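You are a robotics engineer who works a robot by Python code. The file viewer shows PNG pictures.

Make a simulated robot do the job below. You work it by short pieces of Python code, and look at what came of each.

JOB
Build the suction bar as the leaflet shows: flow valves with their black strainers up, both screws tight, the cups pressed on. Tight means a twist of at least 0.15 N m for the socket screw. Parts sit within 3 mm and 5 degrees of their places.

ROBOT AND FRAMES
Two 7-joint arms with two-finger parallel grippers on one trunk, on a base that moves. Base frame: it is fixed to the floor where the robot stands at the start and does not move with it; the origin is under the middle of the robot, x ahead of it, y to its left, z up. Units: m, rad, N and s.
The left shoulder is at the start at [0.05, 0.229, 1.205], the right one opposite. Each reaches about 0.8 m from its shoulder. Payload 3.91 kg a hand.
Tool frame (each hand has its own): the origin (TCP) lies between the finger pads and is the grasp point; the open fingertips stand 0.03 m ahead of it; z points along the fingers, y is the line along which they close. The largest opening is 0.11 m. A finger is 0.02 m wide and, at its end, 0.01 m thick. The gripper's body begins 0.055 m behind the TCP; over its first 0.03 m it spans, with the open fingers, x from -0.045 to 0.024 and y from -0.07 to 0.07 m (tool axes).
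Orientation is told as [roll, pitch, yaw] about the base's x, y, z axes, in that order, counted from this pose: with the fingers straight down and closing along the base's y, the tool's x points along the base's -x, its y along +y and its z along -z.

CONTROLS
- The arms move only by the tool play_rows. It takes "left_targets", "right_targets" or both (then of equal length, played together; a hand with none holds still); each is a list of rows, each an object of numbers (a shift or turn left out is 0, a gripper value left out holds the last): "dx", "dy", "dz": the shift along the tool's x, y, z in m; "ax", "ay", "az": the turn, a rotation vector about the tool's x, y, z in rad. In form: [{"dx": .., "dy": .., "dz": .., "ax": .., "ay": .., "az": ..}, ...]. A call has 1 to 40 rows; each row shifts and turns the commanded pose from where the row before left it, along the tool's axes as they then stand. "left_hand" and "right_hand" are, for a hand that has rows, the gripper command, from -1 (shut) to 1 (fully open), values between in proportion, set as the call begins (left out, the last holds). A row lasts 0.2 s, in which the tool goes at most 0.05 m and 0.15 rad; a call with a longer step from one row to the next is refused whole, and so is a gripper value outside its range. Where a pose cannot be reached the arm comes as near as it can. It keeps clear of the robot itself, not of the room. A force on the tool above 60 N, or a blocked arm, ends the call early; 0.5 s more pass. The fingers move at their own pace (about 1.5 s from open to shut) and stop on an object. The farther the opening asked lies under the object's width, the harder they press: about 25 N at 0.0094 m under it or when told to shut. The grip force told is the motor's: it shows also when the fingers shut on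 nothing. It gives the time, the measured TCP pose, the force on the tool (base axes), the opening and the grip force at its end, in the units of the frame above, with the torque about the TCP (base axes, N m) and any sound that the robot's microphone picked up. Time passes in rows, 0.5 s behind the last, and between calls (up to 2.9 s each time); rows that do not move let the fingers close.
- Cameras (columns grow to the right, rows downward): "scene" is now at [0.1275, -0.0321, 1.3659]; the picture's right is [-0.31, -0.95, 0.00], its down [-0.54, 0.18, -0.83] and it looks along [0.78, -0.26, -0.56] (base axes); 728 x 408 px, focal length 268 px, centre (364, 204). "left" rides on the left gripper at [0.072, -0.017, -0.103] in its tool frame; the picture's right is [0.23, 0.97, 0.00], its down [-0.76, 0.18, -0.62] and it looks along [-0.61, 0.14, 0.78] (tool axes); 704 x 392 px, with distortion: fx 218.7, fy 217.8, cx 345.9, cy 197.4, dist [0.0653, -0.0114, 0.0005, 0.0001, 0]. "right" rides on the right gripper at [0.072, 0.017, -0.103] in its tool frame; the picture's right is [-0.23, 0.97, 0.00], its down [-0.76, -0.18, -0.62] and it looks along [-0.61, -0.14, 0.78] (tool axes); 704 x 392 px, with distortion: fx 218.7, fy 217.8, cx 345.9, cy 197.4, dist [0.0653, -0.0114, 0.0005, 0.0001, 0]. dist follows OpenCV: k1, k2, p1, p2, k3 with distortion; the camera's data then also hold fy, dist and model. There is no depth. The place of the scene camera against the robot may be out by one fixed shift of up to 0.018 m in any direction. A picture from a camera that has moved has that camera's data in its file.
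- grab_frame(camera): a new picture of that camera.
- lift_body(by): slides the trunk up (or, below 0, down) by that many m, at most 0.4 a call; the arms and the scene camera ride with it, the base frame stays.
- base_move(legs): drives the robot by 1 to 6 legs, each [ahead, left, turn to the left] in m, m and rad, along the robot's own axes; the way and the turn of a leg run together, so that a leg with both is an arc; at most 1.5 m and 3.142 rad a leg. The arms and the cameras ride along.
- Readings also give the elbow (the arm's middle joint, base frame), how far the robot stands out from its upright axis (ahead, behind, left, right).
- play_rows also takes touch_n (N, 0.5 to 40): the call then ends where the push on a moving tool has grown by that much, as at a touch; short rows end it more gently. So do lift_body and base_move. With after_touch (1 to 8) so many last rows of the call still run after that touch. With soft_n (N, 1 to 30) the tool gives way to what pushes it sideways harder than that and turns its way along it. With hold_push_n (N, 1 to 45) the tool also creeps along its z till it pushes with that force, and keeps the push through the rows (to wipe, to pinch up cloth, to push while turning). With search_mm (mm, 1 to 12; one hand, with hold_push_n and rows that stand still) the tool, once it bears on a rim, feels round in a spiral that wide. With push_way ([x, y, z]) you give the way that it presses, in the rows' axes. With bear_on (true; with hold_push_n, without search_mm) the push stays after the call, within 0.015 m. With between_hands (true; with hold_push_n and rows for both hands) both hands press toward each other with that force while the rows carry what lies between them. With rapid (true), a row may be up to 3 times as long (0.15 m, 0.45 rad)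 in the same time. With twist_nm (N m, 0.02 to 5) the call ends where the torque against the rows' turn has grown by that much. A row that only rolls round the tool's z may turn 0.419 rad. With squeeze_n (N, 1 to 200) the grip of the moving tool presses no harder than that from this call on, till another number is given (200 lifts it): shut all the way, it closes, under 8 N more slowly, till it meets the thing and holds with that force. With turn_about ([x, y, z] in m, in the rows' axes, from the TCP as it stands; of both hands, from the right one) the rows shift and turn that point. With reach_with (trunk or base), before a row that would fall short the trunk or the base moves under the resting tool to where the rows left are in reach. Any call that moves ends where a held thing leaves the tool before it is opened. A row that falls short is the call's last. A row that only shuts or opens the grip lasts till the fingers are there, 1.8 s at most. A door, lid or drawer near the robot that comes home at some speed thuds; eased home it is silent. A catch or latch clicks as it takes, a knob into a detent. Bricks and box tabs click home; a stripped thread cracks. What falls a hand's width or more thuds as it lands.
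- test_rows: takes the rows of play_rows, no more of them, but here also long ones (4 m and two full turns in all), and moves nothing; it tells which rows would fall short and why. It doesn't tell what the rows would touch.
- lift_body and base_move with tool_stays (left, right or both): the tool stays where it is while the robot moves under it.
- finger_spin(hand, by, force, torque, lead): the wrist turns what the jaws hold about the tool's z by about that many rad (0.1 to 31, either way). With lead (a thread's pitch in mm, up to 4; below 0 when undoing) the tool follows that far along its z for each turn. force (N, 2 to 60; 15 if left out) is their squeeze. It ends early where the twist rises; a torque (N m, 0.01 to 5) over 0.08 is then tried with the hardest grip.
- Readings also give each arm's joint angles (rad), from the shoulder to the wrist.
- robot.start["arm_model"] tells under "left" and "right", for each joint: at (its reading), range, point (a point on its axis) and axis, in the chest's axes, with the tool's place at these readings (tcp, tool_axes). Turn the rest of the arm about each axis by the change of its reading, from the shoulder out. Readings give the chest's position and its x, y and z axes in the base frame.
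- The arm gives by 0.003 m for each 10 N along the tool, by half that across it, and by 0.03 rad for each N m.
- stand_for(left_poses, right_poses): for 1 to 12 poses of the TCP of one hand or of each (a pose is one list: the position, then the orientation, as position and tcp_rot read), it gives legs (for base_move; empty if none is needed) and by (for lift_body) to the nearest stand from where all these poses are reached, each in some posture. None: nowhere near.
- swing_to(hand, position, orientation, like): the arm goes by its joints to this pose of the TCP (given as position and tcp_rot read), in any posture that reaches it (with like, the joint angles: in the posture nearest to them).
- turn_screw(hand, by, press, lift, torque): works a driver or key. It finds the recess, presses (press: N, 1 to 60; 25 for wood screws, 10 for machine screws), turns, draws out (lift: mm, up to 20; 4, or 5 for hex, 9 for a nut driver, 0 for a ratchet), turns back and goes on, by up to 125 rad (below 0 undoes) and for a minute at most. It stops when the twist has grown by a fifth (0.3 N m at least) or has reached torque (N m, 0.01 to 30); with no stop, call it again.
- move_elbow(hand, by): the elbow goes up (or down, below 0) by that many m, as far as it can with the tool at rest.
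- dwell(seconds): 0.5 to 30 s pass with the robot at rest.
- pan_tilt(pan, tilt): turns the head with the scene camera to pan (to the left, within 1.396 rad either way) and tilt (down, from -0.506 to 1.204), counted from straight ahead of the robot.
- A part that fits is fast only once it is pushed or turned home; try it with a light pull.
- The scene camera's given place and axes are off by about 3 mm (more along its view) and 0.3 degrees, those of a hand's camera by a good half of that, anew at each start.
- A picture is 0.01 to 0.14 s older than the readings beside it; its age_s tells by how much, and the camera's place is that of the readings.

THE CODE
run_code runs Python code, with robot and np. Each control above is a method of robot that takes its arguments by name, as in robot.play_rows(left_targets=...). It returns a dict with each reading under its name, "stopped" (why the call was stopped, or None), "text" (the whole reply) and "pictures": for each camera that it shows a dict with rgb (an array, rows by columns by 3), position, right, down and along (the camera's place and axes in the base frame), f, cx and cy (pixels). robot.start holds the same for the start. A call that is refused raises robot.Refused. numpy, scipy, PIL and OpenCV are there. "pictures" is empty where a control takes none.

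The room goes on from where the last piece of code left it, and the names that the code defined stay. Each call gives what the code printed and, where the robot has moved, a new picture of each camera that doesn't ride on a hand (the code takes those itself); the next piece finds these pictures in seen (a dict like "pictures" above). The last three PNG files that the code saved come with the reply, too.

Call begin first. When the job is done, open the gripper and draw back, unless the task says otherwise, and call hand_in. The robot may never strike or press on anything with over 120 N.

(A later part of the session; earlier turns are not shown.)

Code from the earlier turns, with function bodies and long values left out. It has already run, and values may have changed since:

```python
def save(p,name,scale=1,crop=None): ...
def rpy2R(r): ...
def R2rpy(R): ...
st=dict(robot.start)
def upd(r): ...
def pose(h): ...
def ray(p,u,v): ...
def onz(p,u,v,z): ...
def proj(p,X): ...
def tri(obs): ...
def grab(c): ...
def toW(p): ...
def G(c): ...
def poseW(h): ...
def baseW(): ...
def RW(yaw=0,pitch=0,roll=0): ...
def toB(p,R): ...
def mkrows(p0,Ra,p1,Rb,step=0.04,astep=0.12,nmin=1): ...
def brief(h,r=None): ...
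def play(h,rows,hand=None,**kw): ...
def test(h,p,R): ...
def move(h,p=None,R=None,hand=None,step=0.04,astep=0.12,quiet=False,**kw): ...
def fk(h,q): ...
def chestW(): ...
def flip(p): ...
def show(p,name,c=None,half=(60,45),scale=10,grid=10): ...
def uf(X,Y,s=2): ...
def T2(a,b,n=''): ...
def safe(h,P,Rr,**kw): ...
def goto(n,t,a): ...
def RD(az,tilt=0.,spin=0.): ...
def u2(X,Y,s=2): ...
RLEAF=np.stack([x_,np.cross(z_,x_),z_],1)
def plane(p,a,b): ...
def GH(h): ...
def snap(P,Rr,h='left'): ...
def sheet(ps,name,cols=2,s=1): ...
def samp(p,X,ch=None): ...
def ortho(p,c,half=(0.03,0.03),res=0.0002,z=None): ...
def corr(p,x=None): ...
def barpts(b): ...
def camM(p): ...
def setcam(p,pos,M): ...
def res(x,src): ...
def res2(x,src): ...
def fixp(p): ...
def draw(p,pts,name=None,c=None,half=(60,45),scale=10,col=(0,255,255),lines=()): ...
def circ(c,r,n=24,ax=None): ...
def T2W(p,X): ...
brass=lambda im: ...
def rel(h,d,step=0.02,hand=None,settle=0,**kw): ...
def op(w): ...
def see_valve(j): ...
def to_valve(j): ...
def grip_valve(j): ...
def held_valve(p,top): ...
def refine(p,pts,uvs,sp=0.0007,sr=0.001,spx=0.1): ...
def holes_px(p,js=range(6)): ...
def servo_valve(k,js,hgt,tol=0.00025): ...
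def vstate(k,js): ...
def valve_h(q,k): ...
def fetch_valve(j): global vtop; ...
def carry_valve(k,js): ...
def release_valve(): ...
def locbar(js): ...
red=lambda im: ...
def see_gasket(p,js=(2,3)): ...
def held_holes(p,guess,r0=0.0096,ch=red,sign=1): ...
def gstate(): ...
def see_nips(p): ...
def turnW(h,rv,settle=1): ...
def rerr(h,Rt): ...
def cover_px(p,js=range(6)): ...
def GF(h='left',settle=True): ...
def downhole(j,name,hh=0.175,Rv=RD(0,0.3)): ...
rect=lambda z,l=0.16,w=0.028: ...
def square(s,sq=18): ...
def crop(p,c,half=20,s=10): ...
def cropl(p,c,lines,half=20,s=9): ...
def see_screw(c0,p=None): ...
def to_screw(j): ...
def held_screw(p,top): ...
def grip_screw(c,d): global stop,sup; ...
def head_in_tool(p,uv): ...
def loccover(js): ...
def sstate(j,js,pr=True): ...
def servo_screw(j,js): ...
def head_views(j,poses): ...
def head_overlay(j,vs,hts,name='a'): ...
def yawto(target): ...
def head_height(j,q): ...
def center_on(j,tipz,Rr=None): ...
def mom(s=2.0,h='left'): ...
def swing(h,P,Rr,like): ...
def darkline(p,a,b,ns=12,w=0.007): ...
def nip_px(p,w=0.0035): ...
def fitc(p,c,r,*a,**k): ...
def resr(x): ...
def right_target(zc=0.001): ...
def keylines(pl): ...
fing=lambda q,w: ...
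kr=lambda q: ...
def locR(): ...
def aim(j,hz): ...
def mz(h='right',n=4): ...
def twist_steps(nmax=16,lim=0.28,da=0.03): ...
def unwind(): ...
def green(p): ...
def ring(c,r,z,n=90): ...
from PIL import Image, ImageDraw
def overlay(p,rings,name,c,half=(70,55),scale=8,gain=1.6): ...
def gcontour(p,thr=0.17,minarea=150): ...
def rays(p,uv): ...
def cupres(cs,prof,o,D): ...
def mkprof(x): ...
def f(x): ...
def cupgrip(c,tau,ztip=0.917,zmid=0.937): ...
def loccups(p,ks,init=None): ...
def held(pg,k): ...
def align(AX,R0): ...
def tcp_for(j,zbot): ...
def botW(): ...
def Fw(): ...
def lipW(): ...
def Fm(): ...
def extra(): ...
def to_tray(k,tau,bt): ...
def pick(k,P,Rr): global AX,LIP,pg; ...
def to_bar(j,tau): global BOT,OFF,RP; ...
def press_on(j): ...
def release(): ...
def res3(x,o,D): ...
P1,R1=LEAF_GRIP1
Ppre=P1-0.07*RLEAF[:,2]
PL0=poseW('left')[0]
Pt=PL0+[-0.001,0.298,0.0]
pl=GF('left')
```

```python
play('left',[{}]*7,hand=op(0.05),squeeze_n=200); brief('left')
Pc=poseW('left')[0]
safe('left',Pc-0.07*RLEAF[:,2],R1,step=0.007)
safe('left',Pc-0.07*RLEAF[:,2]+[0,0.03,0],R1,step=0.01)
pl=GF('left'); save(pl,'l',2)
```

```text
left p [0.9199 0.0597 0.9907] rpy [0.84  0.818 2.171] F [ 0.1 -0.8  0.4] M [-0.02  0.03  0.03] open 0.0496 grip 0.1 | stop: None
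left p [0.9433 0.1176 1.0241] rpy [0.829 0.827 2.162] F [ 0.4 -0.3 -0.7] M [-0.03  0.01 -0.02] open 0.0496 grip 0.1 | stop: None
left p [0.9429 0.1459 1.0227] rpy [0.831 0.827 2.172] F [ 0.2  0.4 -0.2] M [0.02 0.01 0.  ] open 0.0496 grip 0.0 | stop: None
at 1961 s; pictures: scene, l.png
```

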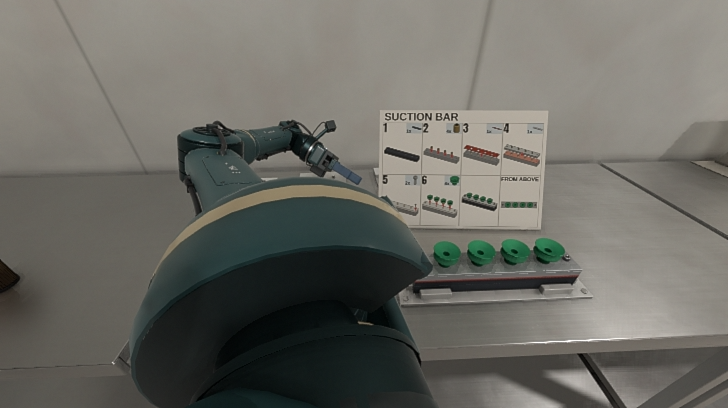

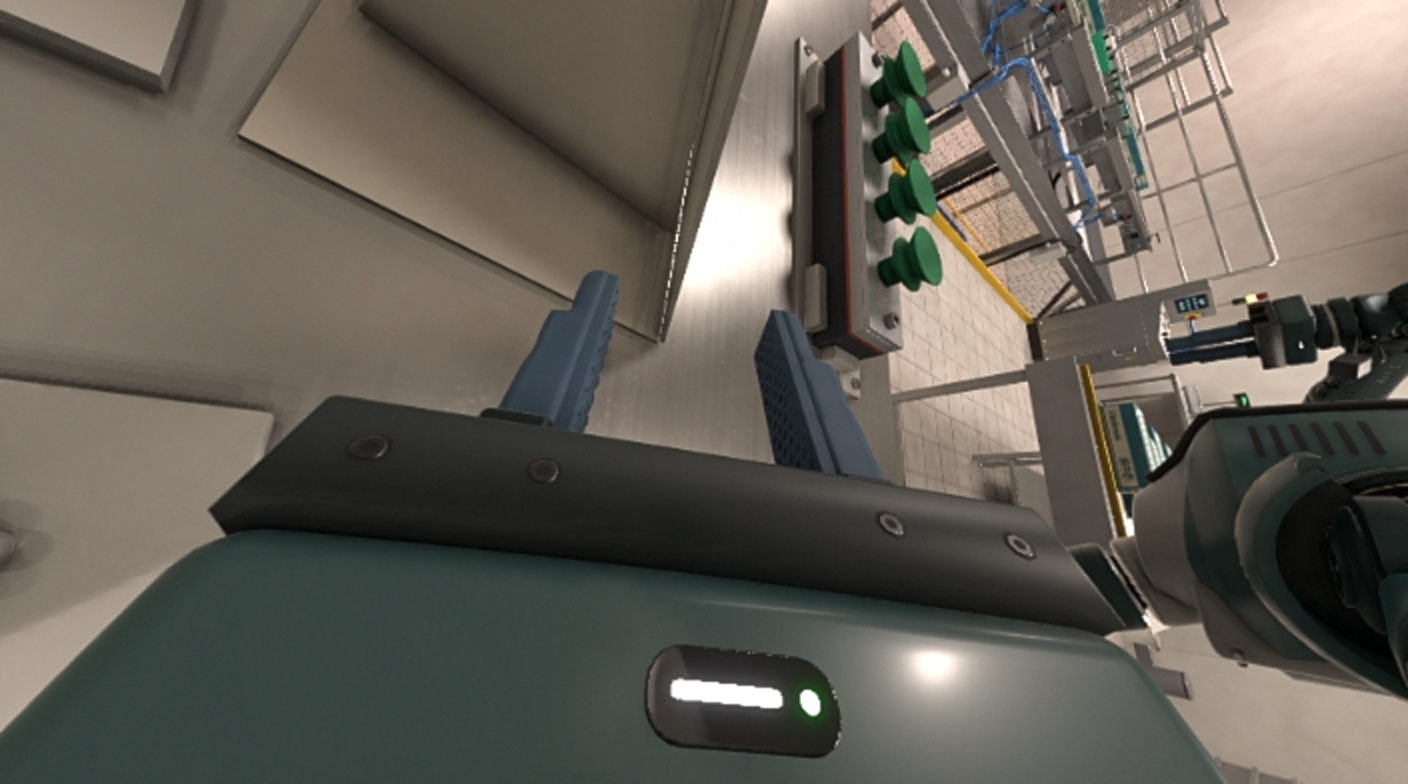

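```python
print('back-left',onz(pl,119.3,67.3,0.898),'front-left',onz(pl,330.3,171.3,0.898))
safe('left',np.array([0.90,0.22,1.10]),R1,step=0.02)
safe('left',np.array([0.80,0.22,1.13]),RD(-0.6,0.3),step=0.03)
goto(0.0,0.18,-1.35)
brief('left'); print(np.round(st['left_joint angles'],2), st['left_elbow'])
s0=robot.start
print(s0['robot x, y, heading'], s0['head pan, tilt'], s0['chest position'], s0['left_position'], s0['left_tcp_rot'])
Image.fromarray(s0['pictures']['scene']['rgb']).resize((1456,816),Image.BICUBIC).save('start.png')
```

```text
back-left [1.0624 0.0587 0.898 ] front-left [0.8665 0.0745 0.898 ]
left p [0.8986 0.2208 1.1002] rpy [0.828 0.827 2.173] F [-0.5 -0.2  0.2] M [ 0.01 -0.02  0.02] open 0.0496 grip 0.0 | stop: None
left p [0.8001 0.2191 1.1302] rpy [-0.001  0.301  2.538] F [-0.4 -0.   0.5] M [-0.02  0.02 -0.03] open 0.0496 grip 0.0 | stop: None
base [-0.0037  0.1844 -1.356 ] None 1967.6
left p [0.5738 0.2222 1.1287] rpy [0.003 0.301 2.536] F [ 0.5 -0.4  0.5] M [0.02 0.02 0.  ] open 0.0496 grip 0.1 | stop: None
[ 1.65  2.56 -1.12  2.14 -1.45  1.73  0.33] [0.5027, 0.304, 1.1781]
[0.0036, -0.0017, -0.002] [-0.316, 0.6] [-0.0011, 0.0009, 1.2045] [0.5013, 0.0508, 1.1723] [0.001, -0.001, 0.0]
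at 1968 s; pictures: scene, start.png
```

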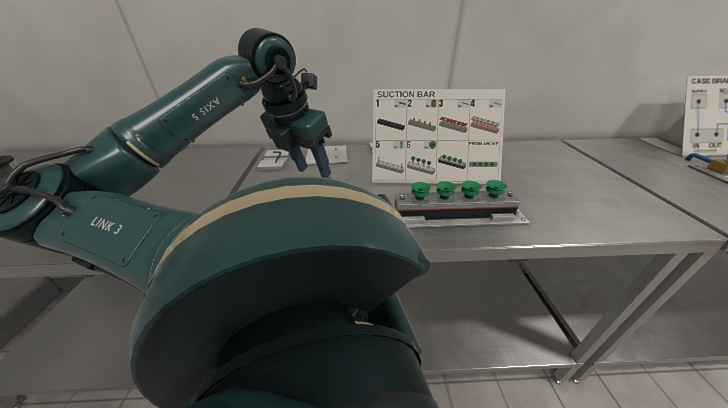

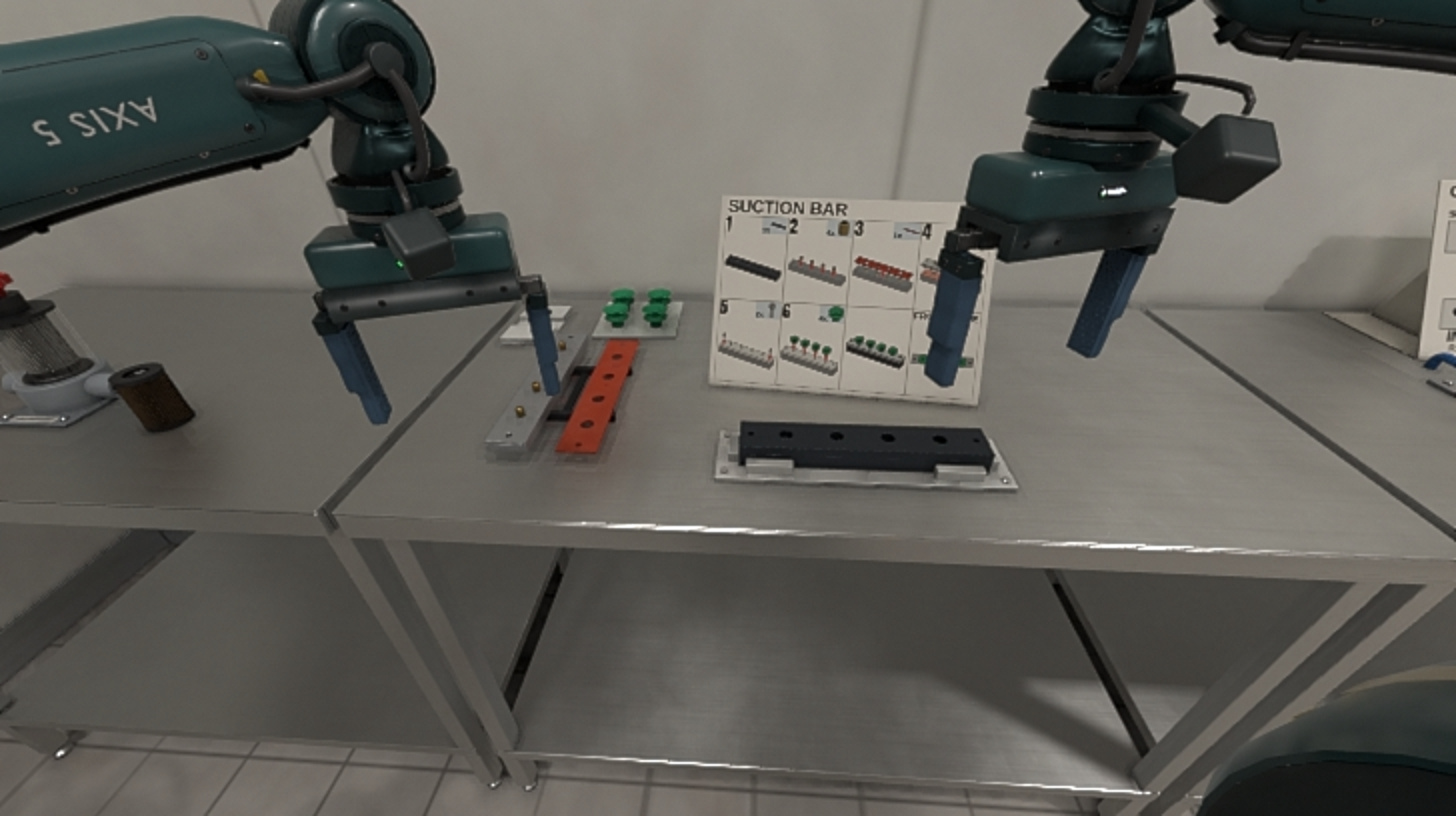

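```python
r=robot.base_move(legs=[[0,0,1.35]],tool_stays='left'); upd(r); print(r['stopped'],baseW())
safe('left',np.array([0.33,0.50,1.08]),RD(-0.6,0.1),step=0.03,hand=1)
play('right',[{}]*6,hand=1)
goto(0.0,0.0,0.366)
r=robot.pan_tilt(pan=-0.316,tilt=0.6); upd(r)
brief('left'); brief('right'); print(st['chest position'])
p=robot.grab_frame(camera='scene')['pictures']['scene']
A=Image.fromarray(s0['pictures']['scene']['rgb']); B=Image.fromarray(p['rgb'])
box=(0,80,728,270)
Image.fromarray(np.vstack([np.array(x.crop(box).resize((1456,380),Image.BICUBIC)) for x in (A,B)])).save('cmp.png')
```

```text
None [-0.0015  0.1805 -0.011 ]
left p [0.3284 0.5012 1.0811] rpy [0.004 0.103 2.537] F [ 0.6 -0.2 -0.3] M [-0.01 -0.   -0.05] open 0.1098 grip 0.1 | stop: None
base [0.0028 0.0046 0.365 ] None 1987.5
left p [0.1907 0.4216 1.0802] rpy [0.004 0.102 2.916] F [ 0.3 -0.5 -0.7] M [ 0.   -0.01 -0.02] open 0.1098 grip 0.1 | stop: None
right p [ 0.3579 -0.1822  1.1097] rpy [ 0.004  0.008 -0.135] F [-0.1 -0.6  0.4] M [-0.01  0.01  0.  ] open 0.1099 grip 0.1 | stop: None
[0.0003, 0.002, 1.1933]
at 1990 s; pictures: scene, cmp.png
```

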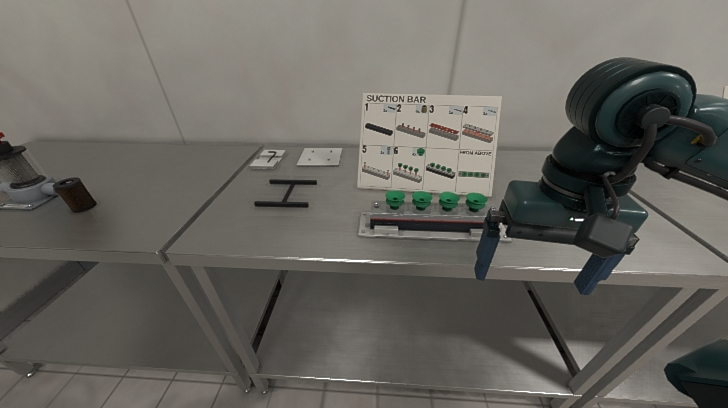

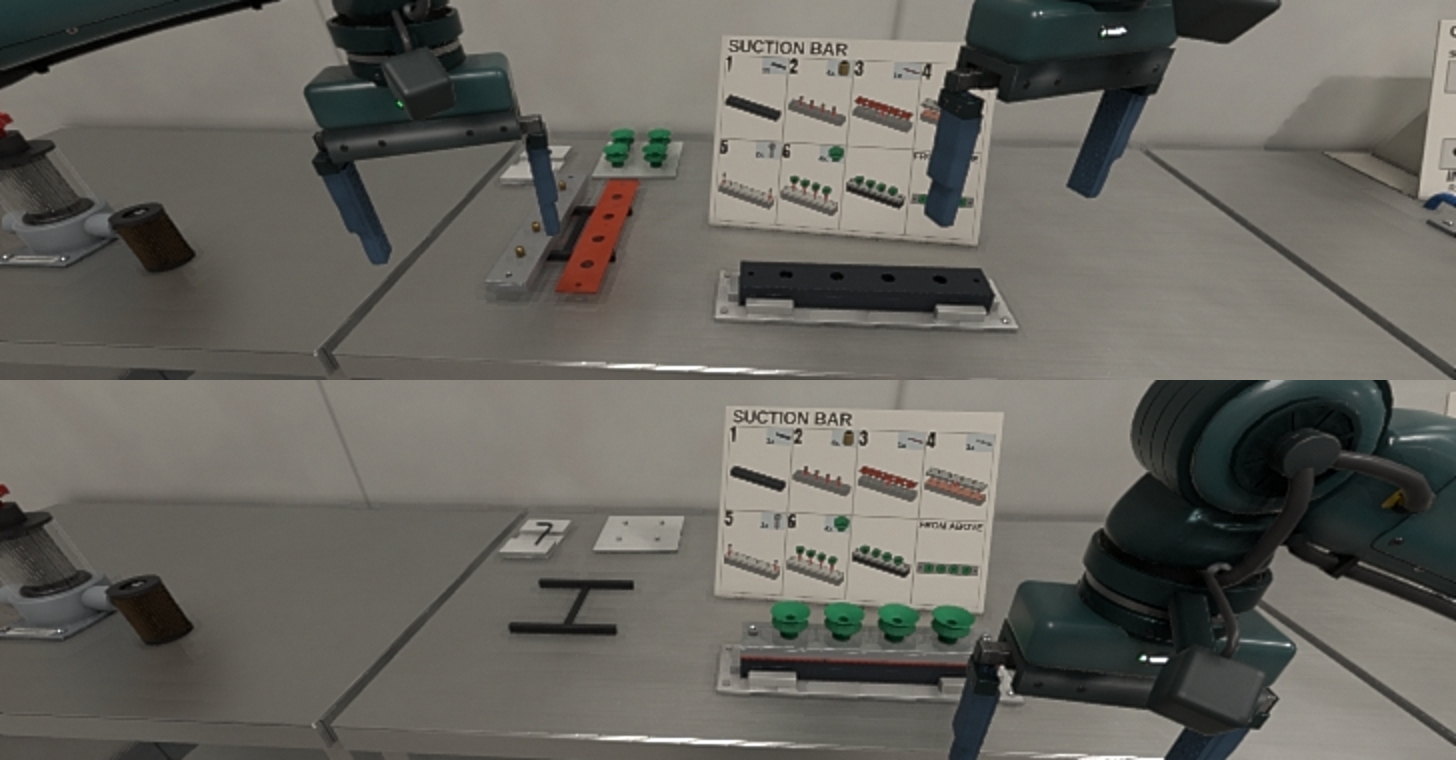

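Request:
hand_in()

```text
Handed in.
```

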